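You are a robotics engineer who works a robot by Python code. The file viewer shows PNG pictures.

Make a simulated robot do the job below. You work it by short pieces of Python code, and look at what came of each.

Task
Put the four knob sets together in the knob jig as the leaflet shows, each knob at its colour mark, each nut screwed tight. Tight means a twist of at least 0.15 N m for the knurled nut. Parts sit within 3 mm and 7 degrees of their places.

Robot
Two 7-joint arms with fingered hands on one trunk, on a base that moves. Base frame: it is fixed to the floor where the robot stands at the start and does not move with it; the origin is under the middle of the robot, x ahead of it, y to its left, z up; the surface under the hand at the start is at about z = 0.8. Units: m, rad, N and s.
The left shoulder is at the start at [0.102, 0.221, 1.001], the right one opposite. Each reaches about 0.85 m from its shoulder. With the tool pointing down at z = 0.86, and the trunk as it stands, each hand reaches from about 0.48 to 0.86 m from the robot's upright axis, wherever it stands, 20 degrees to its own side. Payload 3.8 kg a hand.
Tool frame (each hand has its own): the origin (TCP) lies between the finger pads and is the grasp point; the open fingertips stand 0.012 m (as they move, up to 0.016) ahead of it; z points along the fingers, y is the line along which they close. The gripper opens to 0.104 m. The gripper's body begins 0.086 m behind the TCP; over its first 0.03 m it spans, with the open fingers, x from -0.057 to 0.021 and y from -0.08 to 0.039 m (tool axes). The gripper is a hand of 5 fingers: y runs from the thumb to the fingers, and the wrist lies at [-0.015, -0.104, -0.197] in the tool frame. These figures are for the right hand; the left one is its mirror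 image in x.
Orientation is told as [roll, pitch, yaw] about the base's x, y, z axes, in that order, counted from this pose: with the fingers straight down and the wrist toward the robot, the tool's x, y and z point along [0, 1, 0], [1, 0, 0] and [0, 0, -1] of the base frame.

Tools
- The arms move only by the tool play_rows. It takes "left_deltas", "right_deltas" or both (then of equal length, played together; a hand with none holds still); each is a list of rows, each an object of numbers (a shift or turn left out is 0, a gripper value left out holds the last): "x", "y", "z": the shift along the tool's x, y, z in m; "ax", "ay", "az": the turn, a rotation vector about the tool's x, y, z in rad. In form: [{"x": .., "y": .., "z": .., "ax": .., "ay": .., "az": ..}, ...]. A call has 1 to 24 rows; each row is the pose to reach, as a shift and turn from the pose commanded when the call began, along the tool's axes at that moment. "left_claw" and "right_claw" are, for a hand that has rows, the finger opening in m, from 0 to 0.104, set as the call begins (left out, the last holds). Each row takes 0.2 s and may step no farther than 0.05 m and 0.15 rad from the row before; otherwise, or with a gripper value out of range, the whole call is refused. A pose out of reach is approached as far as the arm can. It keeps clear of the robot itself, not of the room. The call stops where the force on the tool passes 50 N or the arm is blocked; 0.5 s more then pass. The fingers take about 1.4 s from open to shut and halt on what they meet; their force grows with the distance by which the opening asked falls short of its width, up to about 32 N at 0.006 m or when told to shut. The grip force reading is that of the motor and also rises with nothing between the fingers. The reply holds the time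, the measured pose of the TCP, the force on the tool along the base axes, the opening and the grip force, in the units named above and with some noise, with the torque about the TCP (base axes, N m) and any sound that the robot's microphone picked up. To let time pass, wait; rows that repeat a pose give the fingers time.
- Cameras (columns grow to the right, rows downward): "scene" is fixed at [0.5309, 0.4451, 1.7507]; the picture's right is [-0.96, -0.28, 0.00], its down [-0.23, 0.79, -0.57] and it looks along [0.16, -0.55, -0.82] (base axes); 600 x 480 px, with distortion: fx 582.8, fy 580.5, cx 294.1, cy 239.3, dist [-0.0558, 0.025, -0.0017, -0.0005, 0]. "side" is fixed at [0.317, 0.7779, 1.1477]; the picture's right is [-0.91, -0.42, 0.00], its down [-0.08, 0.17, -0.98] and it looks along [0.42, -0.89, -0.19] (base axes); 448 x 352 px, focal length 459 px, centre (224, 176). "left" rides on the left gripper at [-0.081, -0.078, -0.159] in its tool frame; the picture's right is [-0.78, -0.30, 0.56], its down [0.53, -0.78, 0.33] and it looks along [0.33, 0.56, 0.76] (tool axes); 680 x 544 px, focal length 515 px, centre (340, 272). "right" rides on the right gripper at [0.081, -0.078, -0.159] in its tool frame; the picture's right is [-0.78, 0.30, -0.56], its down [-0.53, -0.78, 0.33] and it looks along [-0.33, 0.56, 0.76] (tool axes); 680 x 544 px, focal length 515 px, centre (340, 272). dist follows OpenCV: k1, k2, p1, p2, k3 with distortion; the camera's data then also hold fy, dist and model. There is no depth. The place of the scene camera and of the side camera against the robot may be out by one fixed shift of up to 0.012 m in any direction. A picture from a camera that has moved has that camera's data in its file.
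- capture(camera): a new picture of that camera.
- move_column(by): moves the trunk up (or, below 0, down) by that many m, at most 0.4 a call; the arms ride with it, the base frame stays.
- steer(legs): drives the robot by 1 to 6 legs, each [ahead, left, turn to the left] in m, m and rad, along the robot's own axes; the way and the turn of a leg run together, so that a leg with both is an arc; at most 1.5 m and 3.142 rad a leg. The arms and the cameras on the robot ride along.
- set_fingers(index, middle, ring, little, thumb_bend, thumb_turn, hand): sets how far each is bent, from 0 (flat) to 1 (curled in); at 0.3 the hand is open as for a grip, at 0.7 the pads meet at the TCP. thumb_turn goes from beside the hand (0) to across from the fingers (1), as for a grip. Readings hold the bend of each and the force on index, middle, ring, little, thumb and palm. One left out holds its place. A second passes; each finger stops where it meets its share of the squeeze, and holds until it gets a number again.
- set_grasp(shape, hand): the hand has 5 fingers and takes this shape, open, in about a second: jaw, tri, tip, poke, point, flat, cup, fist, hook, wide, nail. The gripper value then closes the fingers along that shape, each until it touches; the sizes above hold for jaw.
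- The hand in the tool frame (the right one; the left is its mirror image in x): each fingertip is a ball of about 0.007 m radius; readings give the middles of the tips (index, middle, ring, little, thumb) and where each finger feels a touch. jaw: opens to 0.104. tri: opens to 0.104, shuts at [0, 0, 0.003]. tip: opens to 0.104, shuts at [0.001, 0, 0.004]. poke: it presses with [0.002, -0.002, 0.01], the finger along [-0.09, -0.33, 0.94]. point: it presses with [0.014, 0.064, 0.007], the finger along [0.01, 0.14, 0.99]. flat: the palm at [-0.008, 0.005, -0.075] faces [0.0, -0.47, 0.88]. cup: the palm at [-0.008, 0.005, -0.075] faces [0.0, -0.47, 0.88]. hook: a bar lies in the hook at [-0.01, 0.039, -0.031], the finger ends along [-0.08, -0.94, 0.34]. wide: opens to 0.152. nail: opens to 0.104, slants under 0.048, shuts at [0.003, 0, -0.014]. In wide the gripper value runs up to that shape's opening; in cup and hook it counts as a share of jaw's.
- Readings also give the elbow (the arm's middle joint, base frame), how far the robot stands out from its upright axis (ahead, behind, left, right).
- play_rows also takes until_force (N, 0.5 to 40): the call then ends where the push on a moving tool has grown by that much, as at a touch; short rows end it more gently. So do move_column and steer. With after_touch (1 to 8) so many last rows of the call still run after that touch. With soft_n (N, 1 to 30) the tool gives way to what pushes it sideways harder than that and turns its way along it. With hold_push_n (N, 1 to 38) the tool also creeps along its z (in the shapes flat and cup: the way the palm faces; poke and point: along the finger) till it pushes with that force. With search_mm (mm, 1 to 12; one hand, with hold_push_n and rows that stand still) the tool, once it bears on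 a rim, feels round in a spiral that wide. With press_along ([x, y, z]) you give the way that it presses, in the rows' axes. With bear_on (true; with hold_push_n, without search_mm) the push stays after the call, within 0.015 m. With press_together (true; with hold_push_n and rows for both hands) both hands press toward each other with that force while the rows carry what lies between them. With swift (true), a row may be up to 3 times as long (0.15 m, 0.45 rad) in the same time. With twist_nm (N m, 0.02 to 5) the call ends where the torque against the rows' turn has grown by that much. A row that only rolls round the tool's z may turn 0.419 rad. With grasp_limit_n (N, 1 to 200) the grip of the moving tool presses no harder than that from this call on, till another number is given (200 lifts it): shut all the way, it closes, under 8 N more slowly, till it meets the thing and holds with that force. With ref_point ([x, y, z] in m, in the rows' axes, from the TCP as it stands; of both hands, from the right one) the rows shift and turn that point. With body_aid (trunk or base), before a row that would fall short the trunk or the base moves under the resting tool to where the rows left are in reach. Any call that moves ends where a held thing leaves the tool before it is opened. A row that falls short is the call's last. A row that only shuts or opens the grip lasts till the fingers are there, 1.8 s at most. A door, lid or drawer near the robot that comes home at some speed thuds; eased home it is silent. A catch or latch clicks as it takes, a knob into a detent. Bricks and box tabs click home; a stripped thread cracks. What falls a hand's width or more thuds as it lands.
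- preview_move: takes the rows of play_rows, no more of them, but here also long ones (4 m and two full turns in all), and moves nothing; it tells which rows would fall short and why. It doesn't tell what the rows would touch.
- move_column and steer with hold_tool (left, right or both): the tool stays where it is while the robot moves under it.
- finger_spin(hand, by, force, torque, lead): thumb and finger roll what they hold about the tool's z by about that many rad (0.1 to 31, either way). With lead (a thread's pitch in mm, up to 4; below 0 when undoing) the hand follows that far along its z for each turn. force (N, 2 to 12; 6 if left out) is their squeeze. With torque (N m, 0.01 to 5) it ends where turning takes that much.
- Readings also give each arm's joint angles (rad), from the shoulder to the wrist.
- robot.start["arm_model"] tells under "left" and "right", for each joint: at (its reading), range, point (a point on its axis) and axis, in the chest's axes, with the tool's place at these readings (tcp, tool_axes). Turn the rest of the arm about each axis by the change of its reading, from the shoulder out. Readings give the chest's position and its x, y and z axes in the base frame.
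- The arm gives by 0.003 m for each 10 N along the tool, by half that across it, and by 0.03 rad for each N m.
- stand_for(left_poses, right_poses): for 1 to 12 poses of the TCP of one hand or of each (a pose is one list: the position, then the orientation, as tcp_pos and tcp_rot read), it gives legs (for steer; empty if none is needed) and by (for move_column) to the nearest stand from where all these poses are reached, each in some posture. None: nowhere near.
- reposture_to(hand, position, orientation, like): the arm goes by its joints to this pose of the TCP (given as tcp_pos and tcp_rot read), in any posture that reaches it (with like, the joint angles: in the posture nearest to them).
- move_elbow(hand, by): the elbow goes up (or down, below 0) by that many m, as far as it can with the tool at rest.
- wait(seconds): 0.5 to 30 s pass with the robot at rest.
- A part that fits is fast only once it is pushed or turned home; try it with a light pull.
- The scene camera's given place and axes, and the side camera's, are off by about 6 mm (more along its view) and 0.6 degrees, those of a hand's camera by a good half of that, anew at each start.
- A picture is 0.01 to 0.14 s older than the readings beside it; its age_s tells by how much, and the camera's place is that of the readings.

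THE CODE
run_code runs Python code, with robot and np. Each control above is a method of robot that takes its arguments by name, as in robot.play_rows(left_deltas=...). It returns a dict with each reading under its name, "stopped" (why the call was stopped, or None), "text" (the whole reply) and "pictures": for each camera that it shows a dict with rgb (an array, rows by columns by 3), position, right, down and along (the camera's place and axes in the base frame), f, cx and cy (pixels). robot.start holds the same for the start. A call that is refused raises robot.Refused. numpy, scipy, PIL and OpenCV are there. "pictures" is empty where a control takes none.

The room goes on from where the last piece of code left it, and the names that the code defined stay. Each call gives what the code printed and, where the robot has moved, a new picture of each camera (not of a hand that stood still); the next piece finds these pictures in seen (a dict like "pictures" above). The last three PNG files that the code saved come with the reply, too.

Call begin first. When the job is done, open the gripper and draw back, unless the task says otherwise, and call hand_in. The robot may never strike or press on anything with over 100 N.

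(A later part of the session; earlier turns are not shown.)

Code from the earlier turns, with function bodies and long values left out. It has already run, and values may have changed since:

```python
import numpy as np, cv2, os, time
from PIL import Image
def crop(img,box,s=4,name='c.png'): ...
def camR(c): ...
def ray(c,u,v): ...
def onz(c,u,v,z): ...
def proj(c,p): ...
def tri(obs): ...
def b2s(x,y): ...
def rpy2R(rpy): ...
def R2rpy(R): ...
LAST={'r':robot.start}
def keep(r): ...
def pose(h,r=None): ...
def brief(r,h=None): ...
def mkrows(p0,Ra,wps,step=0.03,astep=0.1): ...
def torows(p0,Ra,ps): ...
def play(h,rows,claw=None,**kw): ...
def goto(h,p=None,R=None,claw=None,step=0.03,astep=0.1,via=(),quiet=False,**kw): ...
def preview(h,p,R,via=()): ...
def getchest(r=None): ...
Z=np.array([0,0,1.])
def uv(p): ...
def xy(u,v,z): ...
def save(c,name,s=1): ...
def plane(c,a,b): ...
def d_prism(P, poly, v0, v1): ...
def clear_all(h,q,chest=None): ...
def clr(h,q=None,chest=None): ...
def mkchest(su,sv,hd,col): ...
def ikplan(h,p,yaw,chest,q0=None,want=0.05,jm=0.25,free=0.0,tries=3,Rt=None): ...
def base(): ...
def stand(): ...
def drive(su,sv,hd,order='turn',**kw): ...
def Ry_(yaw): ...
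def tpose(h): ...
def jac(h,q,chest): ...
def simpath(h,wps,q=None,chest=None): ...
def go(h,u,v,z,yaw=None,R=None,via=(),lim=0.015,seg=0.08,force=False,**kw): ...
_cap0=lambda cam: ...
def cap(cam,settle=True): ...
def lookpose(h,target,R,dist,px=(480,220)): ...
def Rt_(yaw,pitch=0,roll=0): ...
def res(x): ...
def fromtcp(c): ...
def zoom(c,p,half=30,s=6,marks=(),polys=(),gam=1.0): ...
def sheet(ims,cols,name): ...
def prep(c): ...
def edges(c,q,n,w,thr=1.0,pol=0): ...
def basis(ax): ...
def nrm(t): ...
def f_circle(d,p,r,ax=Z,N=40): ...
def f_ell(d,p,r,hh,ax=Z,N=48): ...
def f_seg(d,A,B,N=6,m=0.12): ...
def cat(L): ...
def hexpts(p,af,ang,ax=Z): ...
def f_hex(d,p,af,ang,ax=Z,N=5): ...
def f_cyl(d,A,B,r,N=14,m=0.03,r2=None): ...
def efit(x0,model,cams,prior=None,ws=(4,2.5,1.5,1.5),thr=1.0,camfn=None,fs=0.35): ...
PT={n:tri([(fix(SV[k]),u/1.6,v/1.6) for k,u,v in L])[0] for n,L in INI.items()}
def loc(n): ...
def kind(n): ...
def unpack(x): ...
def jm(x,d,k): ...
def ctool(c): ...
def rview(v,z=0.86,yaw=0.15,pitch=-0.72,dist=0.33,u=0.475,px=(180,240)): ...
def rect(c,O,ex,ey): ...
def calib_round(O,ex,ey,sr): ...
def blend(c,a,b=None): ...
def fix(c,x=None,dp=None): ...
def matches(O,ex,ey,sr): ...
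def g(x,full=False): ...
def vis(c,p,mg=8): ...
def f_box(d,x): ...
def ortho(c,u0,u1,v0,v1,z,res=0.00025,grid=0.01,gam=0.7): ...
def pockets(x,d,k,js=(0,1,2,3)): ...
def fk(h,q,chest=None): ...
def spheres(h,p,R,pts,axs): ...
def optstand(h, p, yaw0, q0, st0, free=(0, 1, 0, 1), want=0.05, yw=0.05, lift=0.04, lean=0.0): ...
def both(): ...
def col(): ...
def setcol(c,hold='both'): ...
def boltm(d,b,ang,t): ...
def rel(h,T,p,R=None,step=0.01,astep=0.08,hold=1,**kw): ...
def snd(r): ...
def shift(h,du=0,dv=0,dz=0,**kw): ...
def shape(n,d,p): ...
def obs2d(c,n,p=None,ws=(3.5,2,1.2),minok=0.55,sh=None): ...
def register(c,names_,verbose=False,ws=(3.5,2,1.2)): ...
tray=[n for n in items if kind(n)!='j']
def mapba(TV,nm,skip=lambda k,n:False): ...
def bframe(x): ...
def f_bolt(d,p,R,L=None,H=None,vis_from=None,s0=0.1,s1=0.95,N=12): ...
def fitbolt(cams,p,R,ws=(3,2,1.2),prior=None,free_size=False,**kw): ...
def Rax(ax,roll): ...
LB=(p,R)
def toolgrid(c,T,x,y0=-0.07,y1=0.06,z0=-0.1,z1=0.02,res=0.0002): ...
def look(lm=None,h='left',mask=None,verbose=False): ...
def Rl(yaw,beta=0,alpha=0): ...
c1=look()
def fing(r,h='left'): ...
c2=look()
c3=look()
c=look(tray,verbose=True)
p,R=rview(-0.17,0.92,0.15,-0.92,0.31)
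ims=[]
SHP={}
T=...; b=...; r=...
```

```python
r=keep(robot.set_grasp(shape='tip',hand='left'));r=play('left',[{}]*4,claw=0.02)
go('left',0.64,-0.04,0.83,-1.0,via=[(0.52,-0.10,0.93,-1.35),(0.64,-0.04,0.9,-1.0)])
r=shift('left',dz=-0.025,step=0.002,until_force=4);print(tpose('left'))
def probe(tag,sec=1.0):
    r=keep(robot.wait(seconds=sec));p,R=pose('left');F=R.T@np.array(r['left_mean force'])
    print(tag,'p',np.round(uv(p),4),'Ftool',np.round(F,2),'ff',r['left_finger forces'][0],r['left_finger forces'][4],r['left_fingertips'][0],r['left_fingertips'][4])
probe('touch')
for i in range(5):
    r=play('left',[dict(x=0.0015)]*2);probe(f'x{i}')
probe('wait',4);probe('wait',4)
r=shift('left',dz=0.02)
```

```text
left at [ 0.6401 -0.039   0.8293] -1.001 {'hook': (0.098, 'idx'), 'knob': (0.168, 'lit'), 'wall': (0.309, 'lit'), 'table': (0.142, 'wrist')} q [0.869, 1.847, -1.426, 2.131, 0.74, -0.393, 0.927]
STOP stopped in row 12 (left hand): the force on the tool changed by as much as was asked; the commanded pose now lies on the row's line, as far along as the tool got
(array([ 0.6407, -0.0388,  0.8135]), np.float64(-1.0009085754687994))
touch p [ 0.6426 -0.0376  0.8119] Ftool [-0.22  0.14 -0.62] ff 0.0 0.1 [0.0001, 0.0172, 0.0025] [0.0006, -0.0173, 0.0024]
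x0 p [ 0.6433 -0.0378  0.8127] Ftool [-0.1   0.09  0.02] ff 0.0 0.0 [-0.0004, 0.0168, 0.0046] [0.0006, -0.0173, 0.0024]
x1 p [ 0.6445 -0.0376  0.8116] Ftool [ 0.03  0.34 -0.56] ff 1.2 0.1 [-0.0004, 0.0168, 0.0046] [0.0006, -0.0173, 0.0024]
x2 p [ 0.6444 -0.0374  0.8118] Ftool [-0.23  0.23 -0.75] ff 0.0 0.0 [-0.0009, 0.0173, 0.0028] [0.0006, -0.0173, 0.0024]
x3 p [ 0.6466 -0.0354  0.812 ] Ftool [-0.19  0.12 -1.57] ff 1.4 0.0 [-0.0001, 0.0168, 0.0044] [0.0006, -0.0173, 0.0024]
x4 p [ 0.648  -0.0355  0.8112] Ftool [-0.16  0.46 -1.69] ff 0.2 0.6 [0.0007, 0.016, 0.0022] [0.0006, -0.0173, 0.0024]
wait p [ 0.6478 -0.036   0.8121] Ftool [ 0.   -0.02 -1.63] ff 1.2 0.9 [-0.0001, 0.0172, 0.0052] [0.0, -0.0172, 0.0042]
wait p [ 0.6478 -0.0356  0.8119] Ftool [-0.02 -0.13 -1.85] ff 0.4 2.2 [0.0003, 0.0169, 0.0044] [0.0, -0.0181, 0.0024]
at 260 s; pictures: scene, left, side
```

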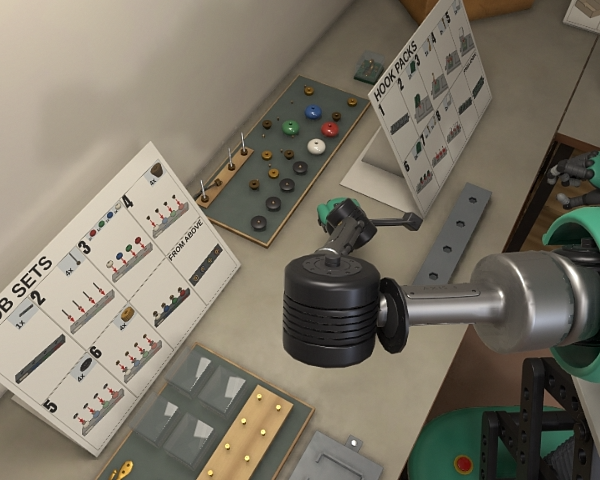

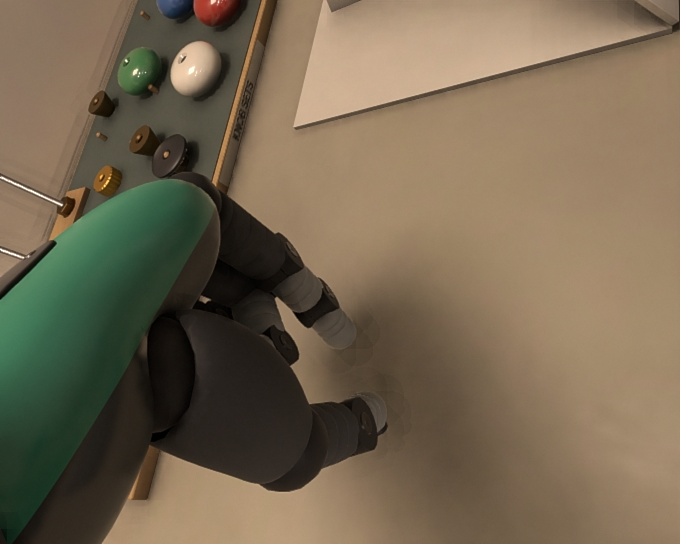

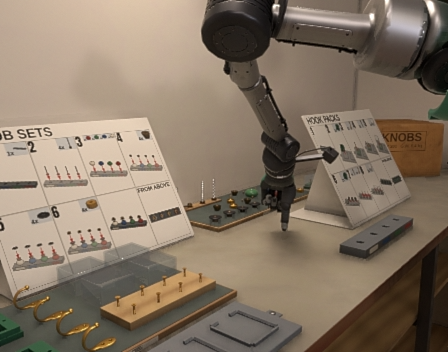

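```python
TRAYZ=0.8124
def approach(tg,Rg,lm,heights=(0.02,0.006,0.0),uf=3,verbose=False):
    c=look(lm,verbose=verbose)
    for hgt in heights:
        r=rel('left',fix(c)['T'],tg+Z*hgt,Rg,step=0.006 if hgt>0 else 0.002,until_force=uf);c=look(lm,verbose=verbose);print('  off',np.round(uv(fix(c)['T'][0]-tg)*1000,1))
        if r['stopped']:break
    return c
r=play('left',[{}]*3,claw=0.034)
Rg=Ry_(0.25);tg=np.r_[PT['n1'][:2],TRAYZ+0.0035+0.0085]
go('left',*uv(tg+Z*0.05),R=Rg,via=[(0.72,-0.02,0.92,-0.5),(0.85,-0.07,0.93,0.1)])
c=approach(tg,Rg,tray,verbose=True)
Image.fromarray(zoom(c,(346,369),70,5,gam=0.7)).save('a.png')
```

```text
left at [ 0.8649 -0.1228  0.8749] 0.244 {'hook': (0.019, 'wrist'), 'knob': (0.155, 'lit'), 'wall': (0.105, 'idx'), 'table': (0.186, 'wrist')} q [1.098, 1.082, -1.056, 1.159, 0.7, -1.326, 1.41]
reg ['w3', 'c1', 'c2', 'c3', 'n1', 'n2', 'b3', 'b4'] [-0.5  1.2  0.5 -0.2 -0.5  0.6] [0.3 0.1 0.2 0.2 0.7 0.6 0.1 0. ]
reg ['w1', 'c2', 'c3', 'n1', 'n2', 'b3', 'b4'] [-0.9  0.7 -0.2 -0.4 -0.2  1. ] [0.1 0.3 0.1 1.  1.  0.1 0. ]
  off [ 0.2  0.  19.5]
reg ['c2', 'c3', 'n1', 'n2', 'b3', 'b4'] [0.2 1.  0.2 0.  0.1 0.3] [0.6 0.2 0.8 0.7 0.1 0.3]
  off [-0.6  0.4  6.7]
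reg ['c2', 'c3', 'n1', 'n2', 'b3', 'b4'] [-0.1  0.4 -0.1  0.2  0.2  0. ] [0.7 0.1 1.  1.  0.1 0.2]
  off [ 0.1 -0.5  0.4]
at 273 s; pictures: scene, left, side, a.png
```

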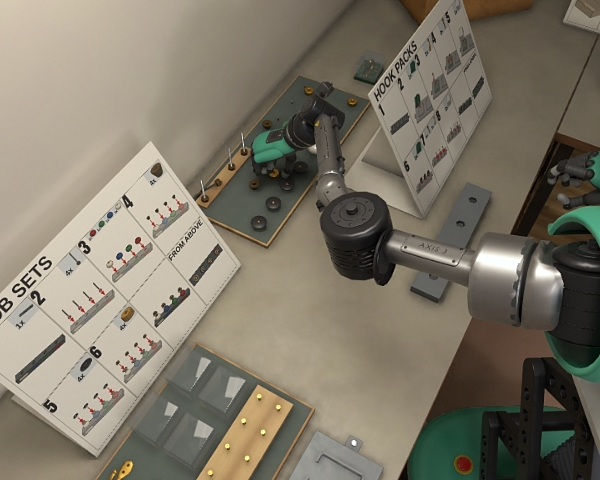

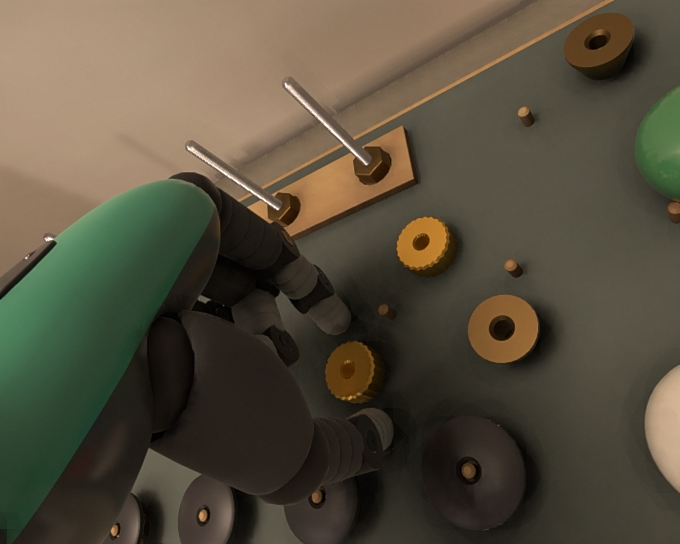

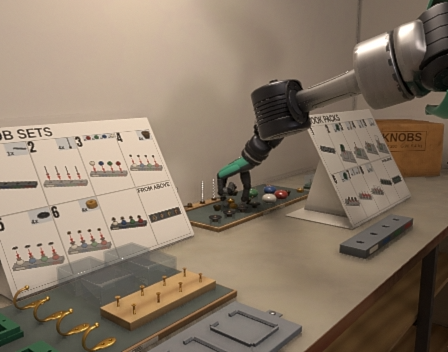

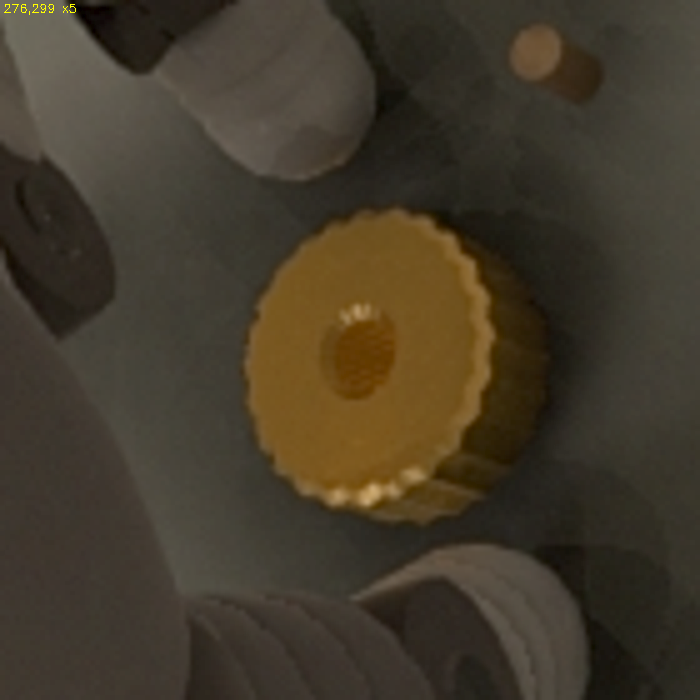

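```python
print(clr('left'))
def inhand(c,n,p0,r=None):
    """pose in the tool frame of a held round top face"""
    d=fix(c);T=d['T'];c2=dict(c);c2['mask']=None
    def un(x):return T[0]+T[1]@x[:3],-(T[1]@np.array([x[3]*30,x[4]*30,1.]))
    x,info,sd=efit(np.r_[p0,0,0],lambda x,d,k:f_circle(d,un(x)[0],r,un(x)[1]),[c2],prior=lambda x:np.r_[(x[:3]-p0)*100,x[3:]*200],ws=(4,2.5,1.5))
    return x,info
r=play('left',[{}]*4,claw=0.0,grasp_limit_n=3);fing(r)
r=keep(robot.wait(seconds=1.0));fing(r)
cs=[look()]
r=shift('left',dz=0.005,step=0.005);fing(r)
for i in range(3):
    cs.append(look());fing(LAST['r']);keep(robot.wait(seconds=4.0))
sheet([zoom(c,(346,369),55,5,gam=0.7) for c in cs],2,'a.png')
for c in cs: print(inhand(c,'n1',np.array([0,0,0.002]),0.0108))
```

```text
{'hook': (0.017, 'wrist'), 'knob': (0.157, 'lit'), 'wall': (0.104, 'idx'), 'table': (0.134, 'wrist')}
  w 0.0159 gf 3.3 ff [4.9, 0.0, 0.0, 0.0, 2.8, 0.0] tips [-0.0008, 0.0147, 0.0043] [0.0007, -0.0179, 0.0033] touch [[-0.0012, 0.0118, 0.0078], [-0.0004, -0.0126, 0.0046]] F [0.91, 0.15, 2.28] 
  w 0.0159 gf 3.0 ff [4.9, 0.0, 0.1, 0.1, 2.8, 0.0] tips [-0.0008, 0.0147, 0.0043] [0.0007, -0.0179, 0.0033] touch [[-0.0006, 0.0126, 0.0075], [-0.0007, -0.0117, 0.0042]] F [1.17, 0.49, 2.76] 
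  w 0.0144 gf 2.8 ff [3.0, 0.1, 0.0, 0.1, 3.0, 0.0] tips [-0.0005, 0.0139, 0.0043] [-0.0016, -0.0175, 0.0031] touch [[0.0002, 0.0088, 0.0049], [-0.0005, -0.0124, 0.0036]] F [-0.7, 0.3, 0.0] 
  w 0.0144 gf 3.6 ff [3.0, 0.0, 0.0, 0.0, 3.0, 0.0] tips [-0.0005, 0.0139, 0.0043] [-0.0016, -0.0175, 0.0031] touch [[0.0004, 0.0095, 0.0053], [-0.0016, -0.0116, 0.0041]] F [-0.07, 0.0, -0.43] 
  w 0.0143 gf 2.7 ff [3.0, 0.1, 0.0, 0.1, 2.9, 0.0] tips [-0.001, 0.0162, 0.0048] [0.0011, -0.018, 0.0027] touch [[0.0001, 0.0105, 0.0053], [0.0001, -0.0121, 0.0036]] F [0.02, -0.07, -0.19] 
  w 0.0138 gf 3.2 ff [2.9, 0.0, 0.0, 0.1, 2.9, 0.0] tips [-0.001, 0.0162, 0.0048] [-0.0002, -0.0172, 0.0026] touch [[0.0003, 0.0099, 0.0049], [-0.0007, -0.0119, 0.0045]] F [0.18, 0.16, -0.13] 
(array([ 0.0003, -0.0005,  0.0032,  0.0021, -0.0008]), [(35, 40, 0.28)])
(array([ 0.0008,  0.0002,  0.0048,  0.0018, -0.0015]), [(34, 40, 0.34)])
(array([-0.0015, -0.0027, -0.0006, -0.0008,  0.0003]), [(33, 40, 0.33)])
(array([-0.0009, -0.0013,  0.0018,  0.0005,  0.0003]), [(32, 40, 0.21)])
at 290 s; pictures: scene, left, side, a.png
```

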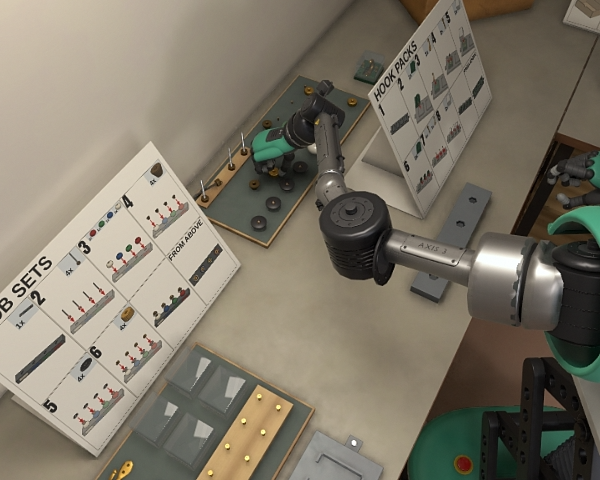

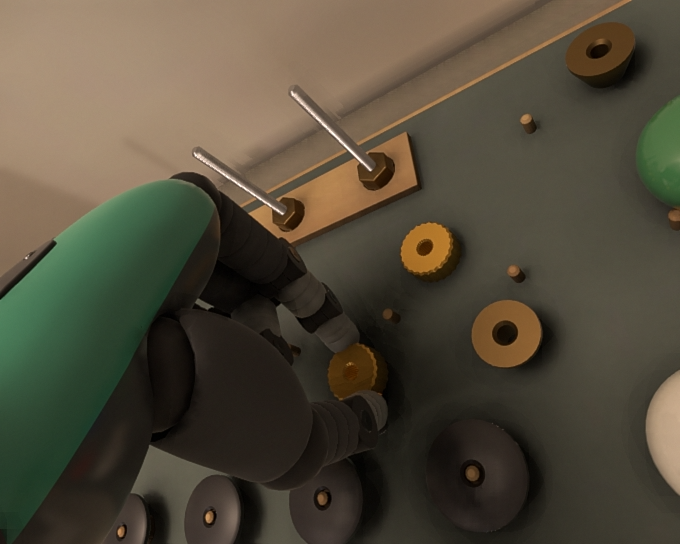

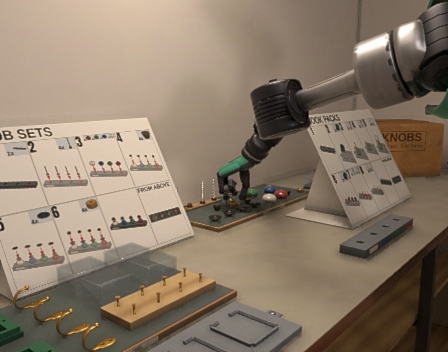

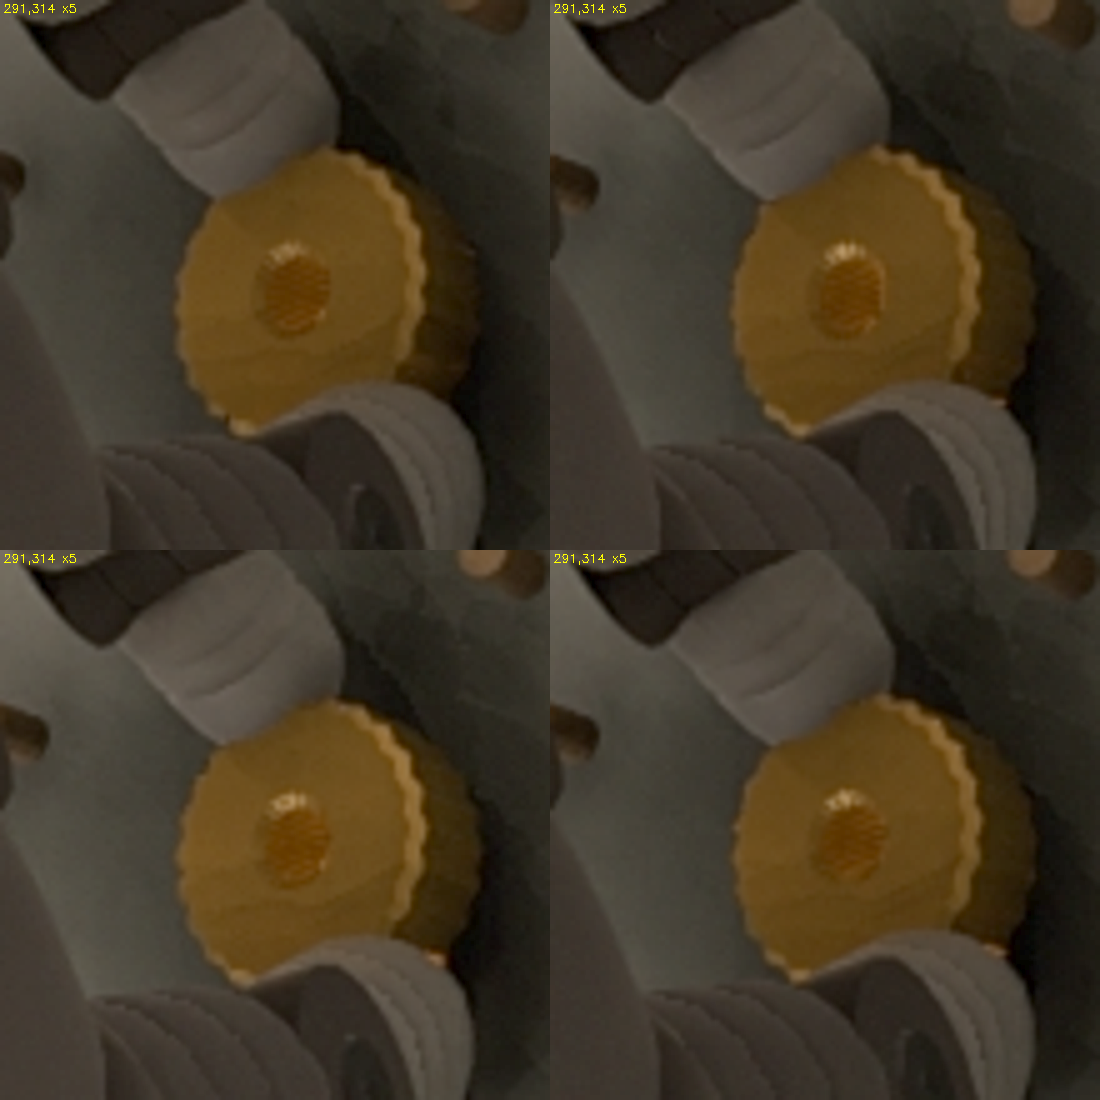

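```python
r=shift('left',dz=-0.0055,step=0.001,until_force=1.5);fing(r)
r=play('left',[{}]*3,claw=0.032);fing(r)
cs=[look()]
r=play('left',[dict(x=0.002,z=-0.0005),dict(x=0.004,z=-0.0005),dict(x=0.004,z=-0.0005)]);cs.append(look())
r=play('left',[{}]*4,claw=0.0,grasp_limit_n=3);fing(r);cs.append(look())
r=shift('left',dz=0.003,step=0.003);fing(r)
for i in range(3):
    cs.append(look());fing(LAST['r']);keep(robot.wait(seconds=3.0))
sheet([zoom(c,(350,365),55,4,gam=0.7) for c in cs],3,'a.png')
```

```text
STOP stopped in row 7 (left hand): the force on the tool changed by as much as was asked; the commanded pose now lies on the row's line, as far along as the tool got
  w 0.0138 gf 2.8 ff [3.8, 0.1, 0.0, 0.1, 3.2, 0.0] tips [-0.001, 0.0162, 0.0048] [-0.0002, -0.0172, 0.0026] touch [[-0.0013, 0.0113, 0.0059], [-0.001, -0.0116, 0.0041]] F [-0.1, 0.6, 0.9] stopped in row 7 (left hand): the force on the tool changed by as much as was asked; the c
  w 0.0322 gf 0.0 ff [0.0, 0.0, 0.0, 0.0, 0.3, 0.0] tips [-0.0002, 0.0241, 0.0035] [0.0005, -0.0235, 0.003] touch [] F [-0.07, -0.1, 0.42] 
  w 0.0142 gf 2.5 ff [3.0, 0.0, 0.0, 0.1, 3.1, 0.0] tips [-0.0006, 0.0145, 0.0041] [-0.0003, -0.015, 0.0029] touch [[-0.0025, 0.0096, 0.0047], [-0.0017, -0.0085, 0.0051]] F [-0.07, -0.01, 0.29] 
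  w 0.0133 gf 3.2 ff [2.2, 0.0, 0.0, 0.0, 2.1, 0.1] tips [0.0006, 0.014, 0.0035] [-0.0001, -0.014, 0.003] touch [[-0.0022, 0.0102, 0.0065], [-0.0017, -0.008, 0.0029]] F [0.1, 0.8, 0.2] 
  w 0.0133 gf 3.6 ff [2.4, 0.1, 0.0, 0.0, 2.3, 0.0] tips [0.0002, 0.0148, 0.0044] [-0.0004, -0.0127, 0.0032] touch [[-0.0023, 0.0095, 0.0065], [-0.0024, -0.0071, 0.0044]] F [0.16, 0.23, 0.79] 
  w 0.0133 gf 2.8 ff [2.6, 0.0, 0.0, 0.0, 2.2, 0.1] tips [0.0002, 0.0148, 0.0044] [-0.0004, -0.0127, 0.0032] touch [[-0.0021, 0.0103, 0.0069], [-0.0017, -0.0075, 0.0041]] F [0.21, 0.46, 1.22] 
  w 0.014 gf 3.2 ff [2.4, 0.0, 0.0, 0.0, 2.0, 0.0] tips [-0.0002, 0.0139, 0.0049] [-0.0013, -0.0142, 0.0032] touch [[-0.0021, 0.0104, 0.0065], [-0.0027, -0.0078, 0.0047]] F [0.1, 0.54, 0.91]
at 309 s; pictures: scene, left, side, a.png
```

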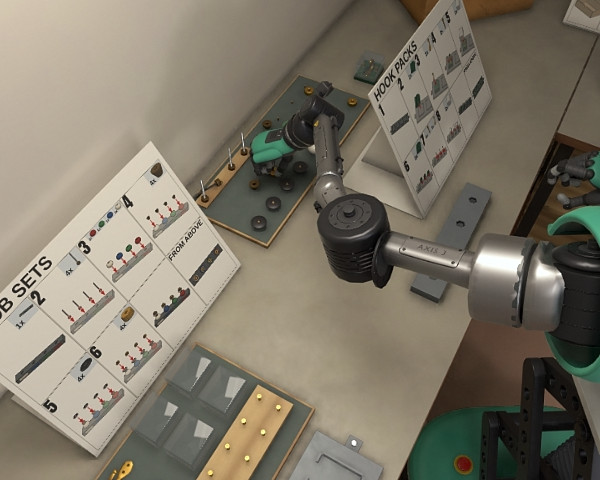

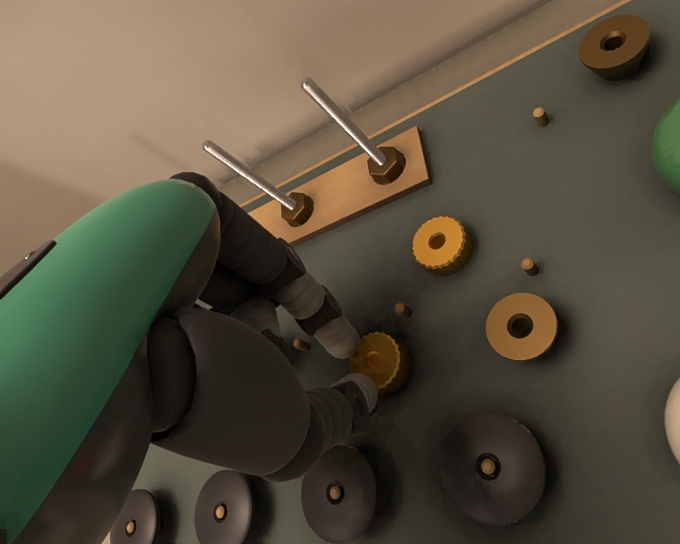

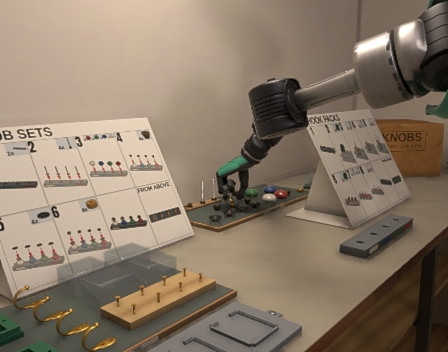

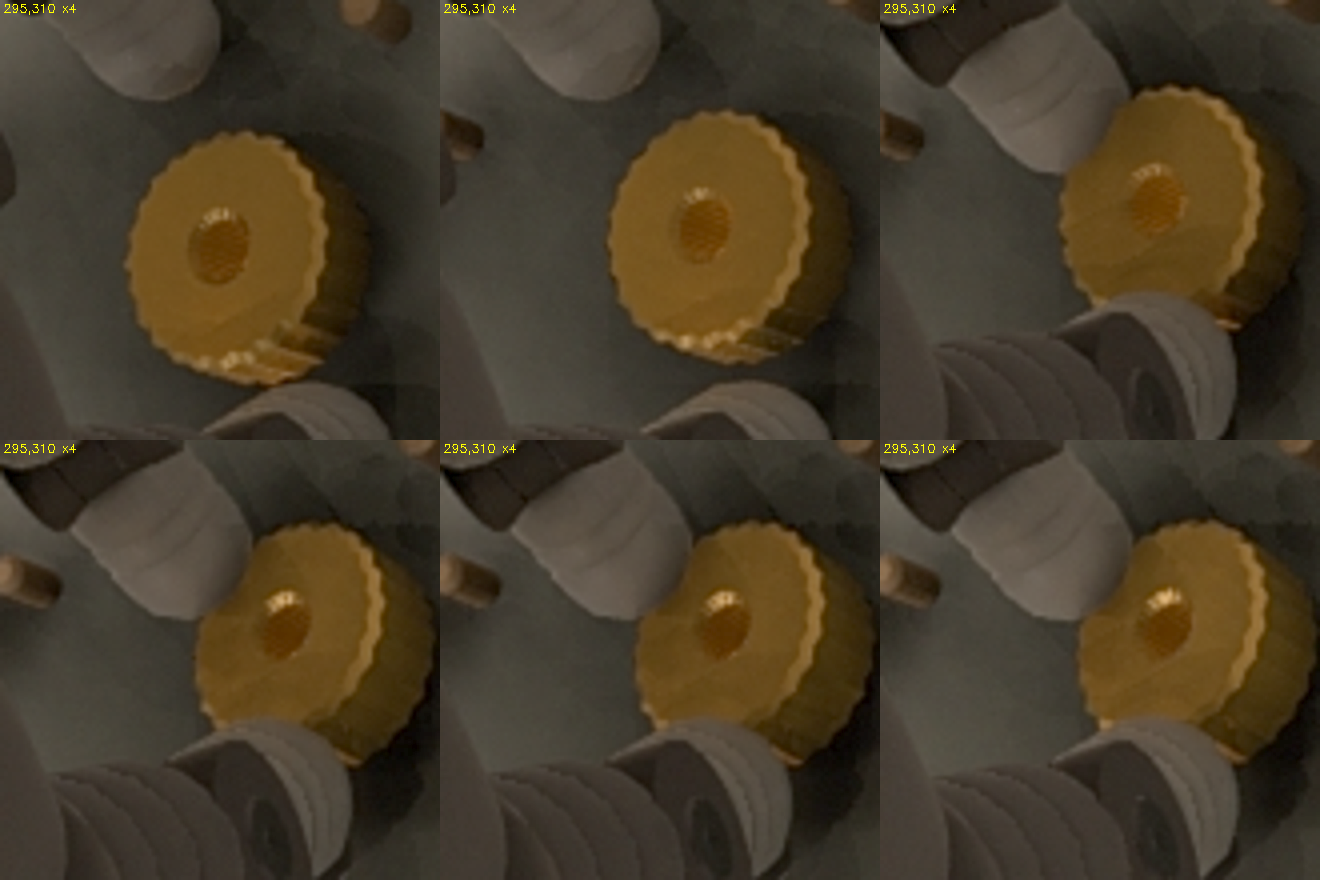

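```python
r=shift('left',dz=-0.002,step=0.001,until_force=1.5)
r=play('left',[{}]*3,claw=0.034);fing(r)
r=shift('left',dz=0.05,step=0.01)
r=shift('left',du=0.02,dv=0.03,dz=0.04,step=0.02)
c=look([n for n in tray if n!='n1'],verbose=True);print(clr('left'))
def relocate(c,n,ws=(8,4,2,1.2)):
    q=obs2d(c,n,ws=ws)
    if q is None: print(n,'not found');return None
    p=onz(fix(c),*q,PT[n][2]);print(n,'moved by',np.round(uv(p-PT[n])*1000,1));PT[n]=p;return p
relocate(c,'n1')
save(c,'a.png',1.5)
for n in ('b3','b4','b1'):
    Rg=Rl(0.52,-0.12);p=PT[n]+Z*0.004
    for st in [(0.083,0.049,-1.03,0.16),(0.083,0.0,-1.03,0.12),(0.083,-0.03,-1.03,0.16),(0.083,0.03,-1.03,0.06)]:
        o=ikplan('left',p,0.5,mkchest(*st),q0=np.array([1.1,1.1,-1.05,0.9,0.7,-1.2,1.4]),Rt=Rg);print(n,st,'%.4f'%o['err'],np.round(o['q'],2),o['clr'])
```

```text
STOP stopped in row 3 (left hand): the force on the tool changed by as much as was asked; the commanded pose now lies on the row's line, as far along as the tool got
  w 0.0348 gf 0.0 ff [0.0, 0.1, 0.0, 0.0, 0.0, 0.0] tips [0.0006, 0.0238, 0.0046] [0.0007, -0.0247, 0.0037] touch [] F [0.08, 0.37, 0.51] 
reg ['c1', 'c2', 'b3', 'b4'] [-0.2  0.2 -0.1  0.1  0.1  0.7] [0.  0.2 0.2 0.1]
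{'hook': (0.059, 'wrist'), 'knob': (0.122, 'lit'), 'wall': (0.085, 'idx'), 'table': (0.229, 'wrist')}
n1 moved by [ 1.6 -4.3  0. ]
b3 (0.083, 0.049, -1.03, 0.16) 0.0000 [ 1.26  0.78 -1.06  0.4   0.66 -1.04  1.39] {'hook': (0.097, 'fore'), 'knob': (0.122, 'lit'), 'wall': (0.022, 'idx'), 'table': (0.135, 'wrist')}
b3 (0.083, 0.0, -1.03, 0.12) 0.0000 [ 1.14  1.14 -0.99  0.93  0.74 -1.2   1.47] {'hook': (0.102, 'wrist'), 'knob': (0.122, 'lit'), 'wall': (0.022, 'idx'), 'table': (0.135, 'wrist')}
b3 (0.083, -0.03, -1.03, 0.16) 0.0000 [ 1.04  1.1  -1.02  0.81  0.76 -1.07  1.47] {'hook': (0.102, 'wrist'), 'knob': (0.122, 'lit'), 'wall': (0.022, 'idx'), 'table': (0.135, 'wrist')}
b3 (0.083, 0.03, -1.03, 0.06) 0.0000 [ 1.28  1.19 -0.9   1.06  0.71 -1.37  1.44] {'hook': (0.102, 'wrist'), 'knob': (0.122, 'lit'), 'wall': (0.022, 'idx'), 'table': (0.118, 'elbow')}
b4 (0.083, 0.049, -1.03, 0.16) 0.0103 [ 1.33  0.62 -1.07  0.2   0.61 -0.97  1.39] {'hook': (0.053, 'fore'), 'knob': (0.166, 'lit'), 'wall': (0.032, 'idx'), 'table': (0.134, 'wrist')}
b4 (0.083, 0.0, -1.03, 0.12) 0.0000 [ 1.26  0.97 -1.02  0.75  0.67 -1.21  1.45] {'hook': (0.071, 'fore'), 'knob': (0.172, 'lit'), 'wall': (0.022, 'idx'), 'table': (0.135, 'wrist')}
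b4 (0.083, -0.03, -1.03, 0.16) 0.0000 [ 1.16  0.93 -1.04  0.61  0.69 -1.08  1.43] {'hook': (0.061, 'fore'), 'knob': (0.172, 'lit'), 'wall': (0.022, 'idx'), 'table': (0.135, 'wrist')}
b4 (0.083, 0.03, -1.03, 0.06) 0.0000 [ 1.39  1.02 -0.93  0.9   0.62 -1.39  1.42] {'hook': (0.079, 'fore'), 'knob': (0.168, 'fore'), 'wall': (0.022, 'idx'), 'table': (0.113, 'elbow')}
b1 (0.083, 0.049, -1.03, 0.16) 0.0003 [ 1.    1.17 -1.02  0.87  0.8  -1.06  1.48] {'hook': (0.158, 'wrist'), 'knob': (0.022, 'lit'), 'wall': (0.023, 'idx'), 'table': (0.135, 'wrist')}
b1 (0.083, 0.0, -1.03, 0.12) 0.0003 [ 0.86  1.42 -0.89  1.11  0.91 -1.07  1.48] {'hook': (0.158, 'wrist'), 'knob': (0.022, 'lit'), 'wall': (0.023, 'idx'), 'table': (0.135, 'wrist')}
b1 (0.083, -0.03, -1.03, 0.16) 0.0003 [ 0.88  1.38 -1.09  0.99  0.96 -0.93  1.48] {'hook': (0.158, 'wrist'), 'knob': (0.022, 'lit'), 'wall': (0.023, 'idx'), 'table': (0.135, 'wrist')}
b1 (0.083, 0.03, -1.03, 0.06) 0.0003 [ 1.12  1.5  -0.95  1.24  0.93 -1.22  1.45] {'hook': (0.158, 'wrist'), 'knob': (0.022, 'lit'), 'wall': (0.023, 'idx'), 'table': (0.135, 'wrist')}
at 314 s; pictures: scene, left, side, a.png
```

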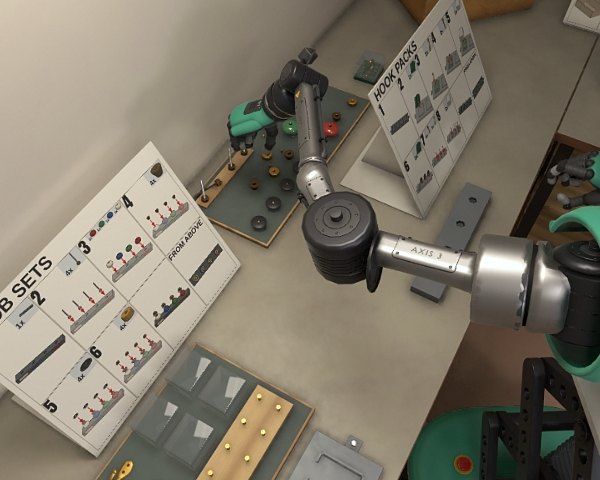

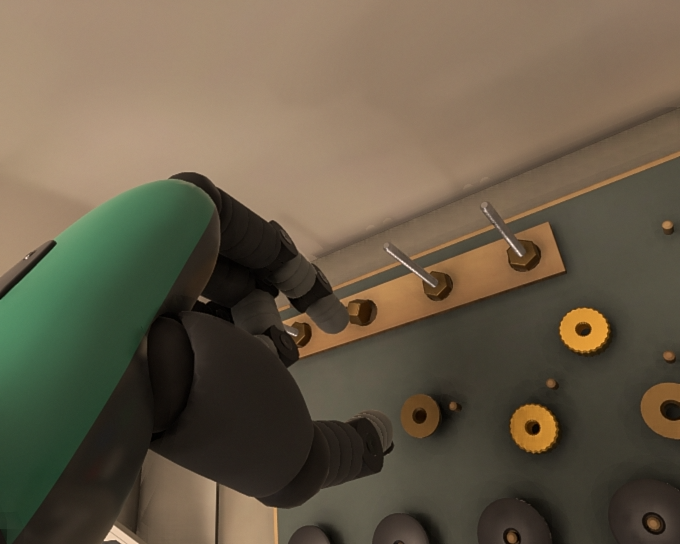

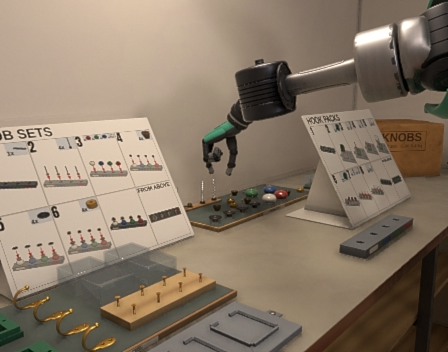

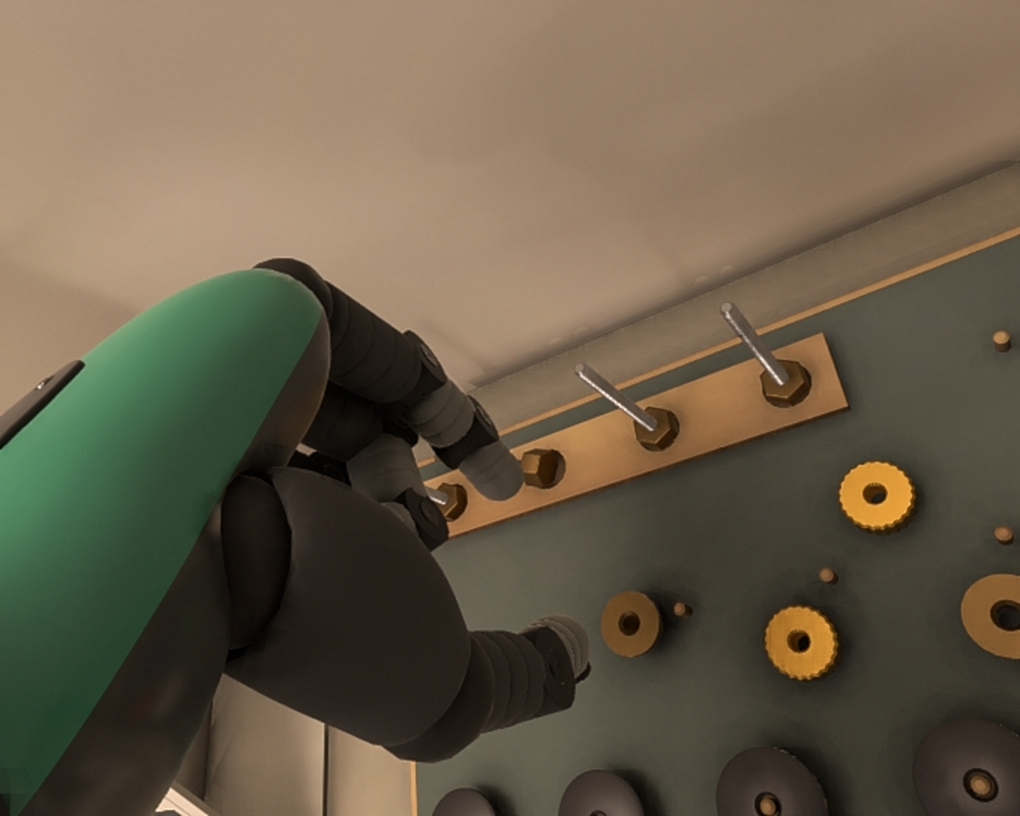

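```python
def setup(su,sv,hd,c,hold='left'):
    s=stand()
    if np.hypot(s[0]-su,s[1]-sv)>0.012 or abs(s[2]-hd)>0.04: drive(su,sv,hd,hold_tool=hold)
    setcol(c)
r=shift('left',du=-0.03,dz=0.02,step=0.02)
setup(0.083,0.0,-1.03,0.12)
r=play('left',[{}]*3,claw=0.023);fing(r)
Rg=Rl(0.52,-0.12);tg=np.r_[PT['b3'][:2],0.8248]-Rg[:,2]*0.0035+Rg[:,0]*0.0005
go('left',*uv(tg+Z*0.085),R=Rg,lim=0.008)
lm=[n for n in tray if kind(n)!='n']
c=approach(tg,Rg,lm,heights=(0.065,0.035,0.012,0.002),verbose=False);print(clr('left'))
Image.fromarray(zoom(c,(335,365),70,5,gam=0.6,marks=[fix(c)['T'][0]+Rg[:,2]*0.0035],polys=[f_bolt(fix(c),PT['b3'],Rax(Z,0))[0]])).save('a.png')
```

```text
stand [ 0.08    0.0012 -1.0319] None [0.51, 0.383, 0.667, 0.47] None
col 0.12 None
  w 0.0232 gf 0.1 ff [0.0, 0.0, 0.0, 0.0, 0.0, 0.0] tips [0.0001, 0.0181, 0.0044] [0.0001, -0.0194, 0.0026] touch [] F [-0.1, -0.05, -0.06] 
left at [ 0.9529 -0.0933  0.9134] 0.513 {'hook': (0.104, 'wrist'), 'knob': (0.121, 'lit'), 'wall': (0.024, 'idx'), 'table': (0.193, 'elbow')} q [1.203, 1.157, -0.862, 0.969, 0.679, -1.363, 1.354]
  off [ 1.1  1.3 64.8]
  off [-0.9 -0.3 36.2]
  off [ 0.6  1.  10.5]
  off [-0.3 -0.1  3.1]
{'hook': (0.101, 'wrist'), 'knob': (0.12, 'lit'), 'wall': (0.024, 'idx'), 'table': (0.139, 'wrist')}
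at 329 s; pictures: scene, right, left, side, a.png
```

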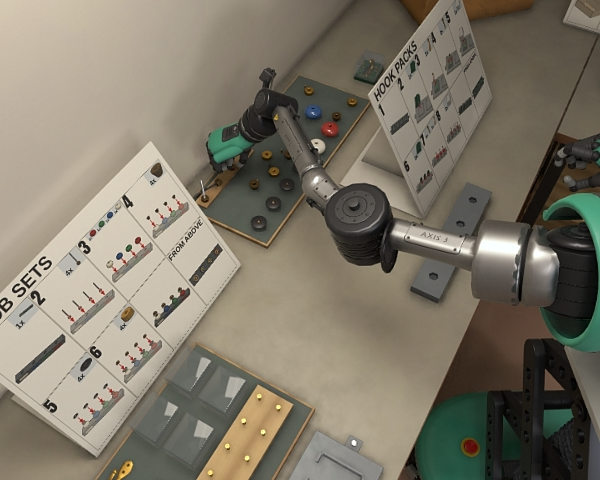

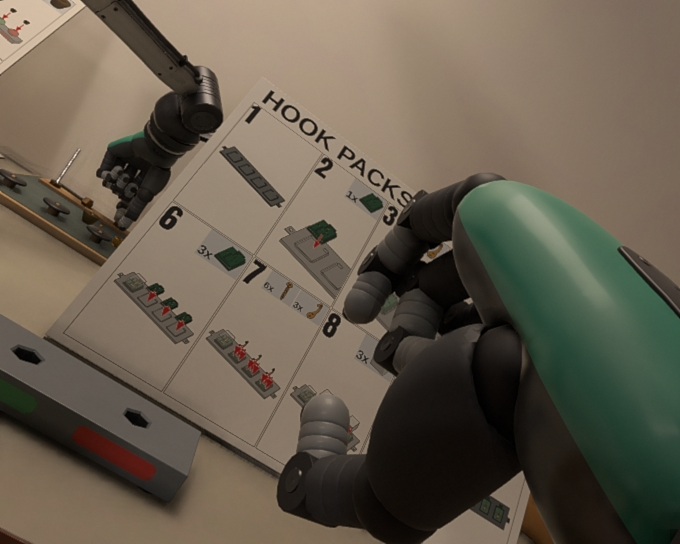

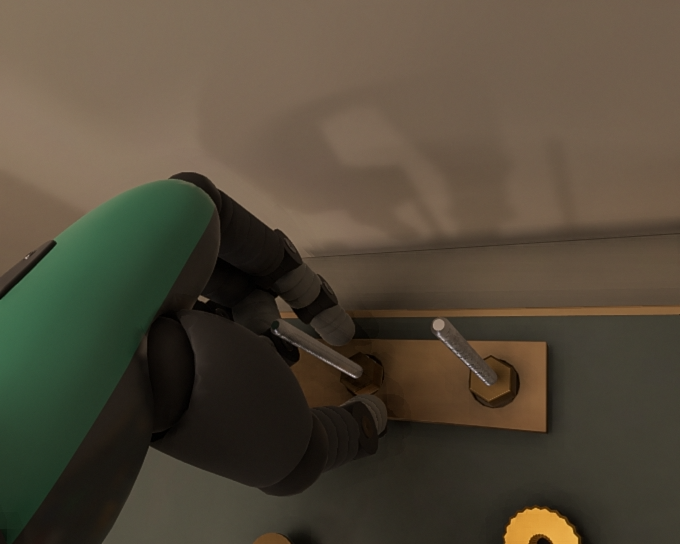

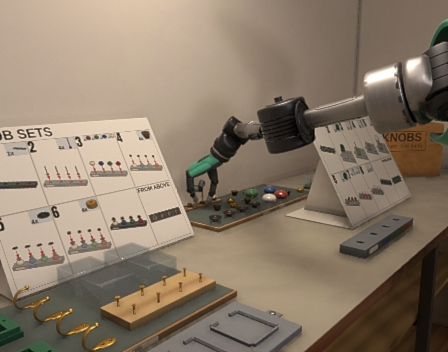

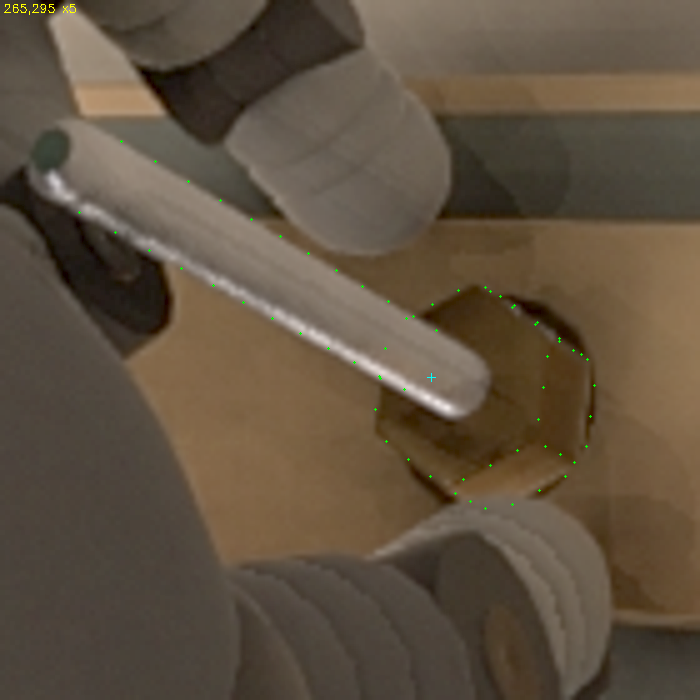

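```python
T=fix(c)['T']
r=rel('left',T,tg-Z*0.003,Rg,step=0.0005,until_force=2.5);r=keep(robot.wait(seconds=0.5));fing(r)
c0=look(lm);print(np.round(uv(fix(c0)['T'][0]-tg)*1000,1))
r=play('left',[{}]*4,claw=0.0,grasp_limit_n=3);fing(r)
c1=look(lm);fing(LAST['r']);print(np.round(uv(fix(c1)['T'][0]-tg)*1000,1))
sheet([zoom(c,(325,360),70,5,gam=0.6) for c in (c0,c1)],2,'a.png')
```

```text
STOP stopped in row 9 (left hand): the force on the tool changed by as much as was asked; the commanded pose now lies on the row's line, as far along as the tool got
  w 0.021 gf 0.0 ff [1.9, 0.0, 0.0, 0.0, 0.1, 0.0] tips [0.0001, 0.0181, 0.0044] [0.0001, -0.0194, 0.0026] touch [[0.005, 0.0184, 0.0125]] F [-0.7, 0.25, 1.86] 
[ 0.2 -0.6  1.2]
  w 0.0069 gf 2.8 ff [4.9, 0.0, 0.1, 0.0, 3.4, 0.0] tips [-0.0005, 0.0106, 0.0042] [0.0002, -0.0131, 0.0027] touch [[-0.0006, 0.0082, 0.0084], [0.0006, -0.0077, 0.0059]] F [0.3, 0.43, 2.44] 
  w 0.0069 gf 2.9 ff [4.8, 0.0, 0.0, 0.0, 3.4, 0.0] tips [-0.0005, 0.0106, 0.0042] [0.0002, -0.0131, 0.0027] touch [[-0.0009, 0.0075, 0.0081], [0.0009, -0.0085, 0.006]] F [0.28, -0.09, 2.71] 
[ 0.2 -0.5  1.6]
at 335 s; pictures: scene, left, side, a.png
```

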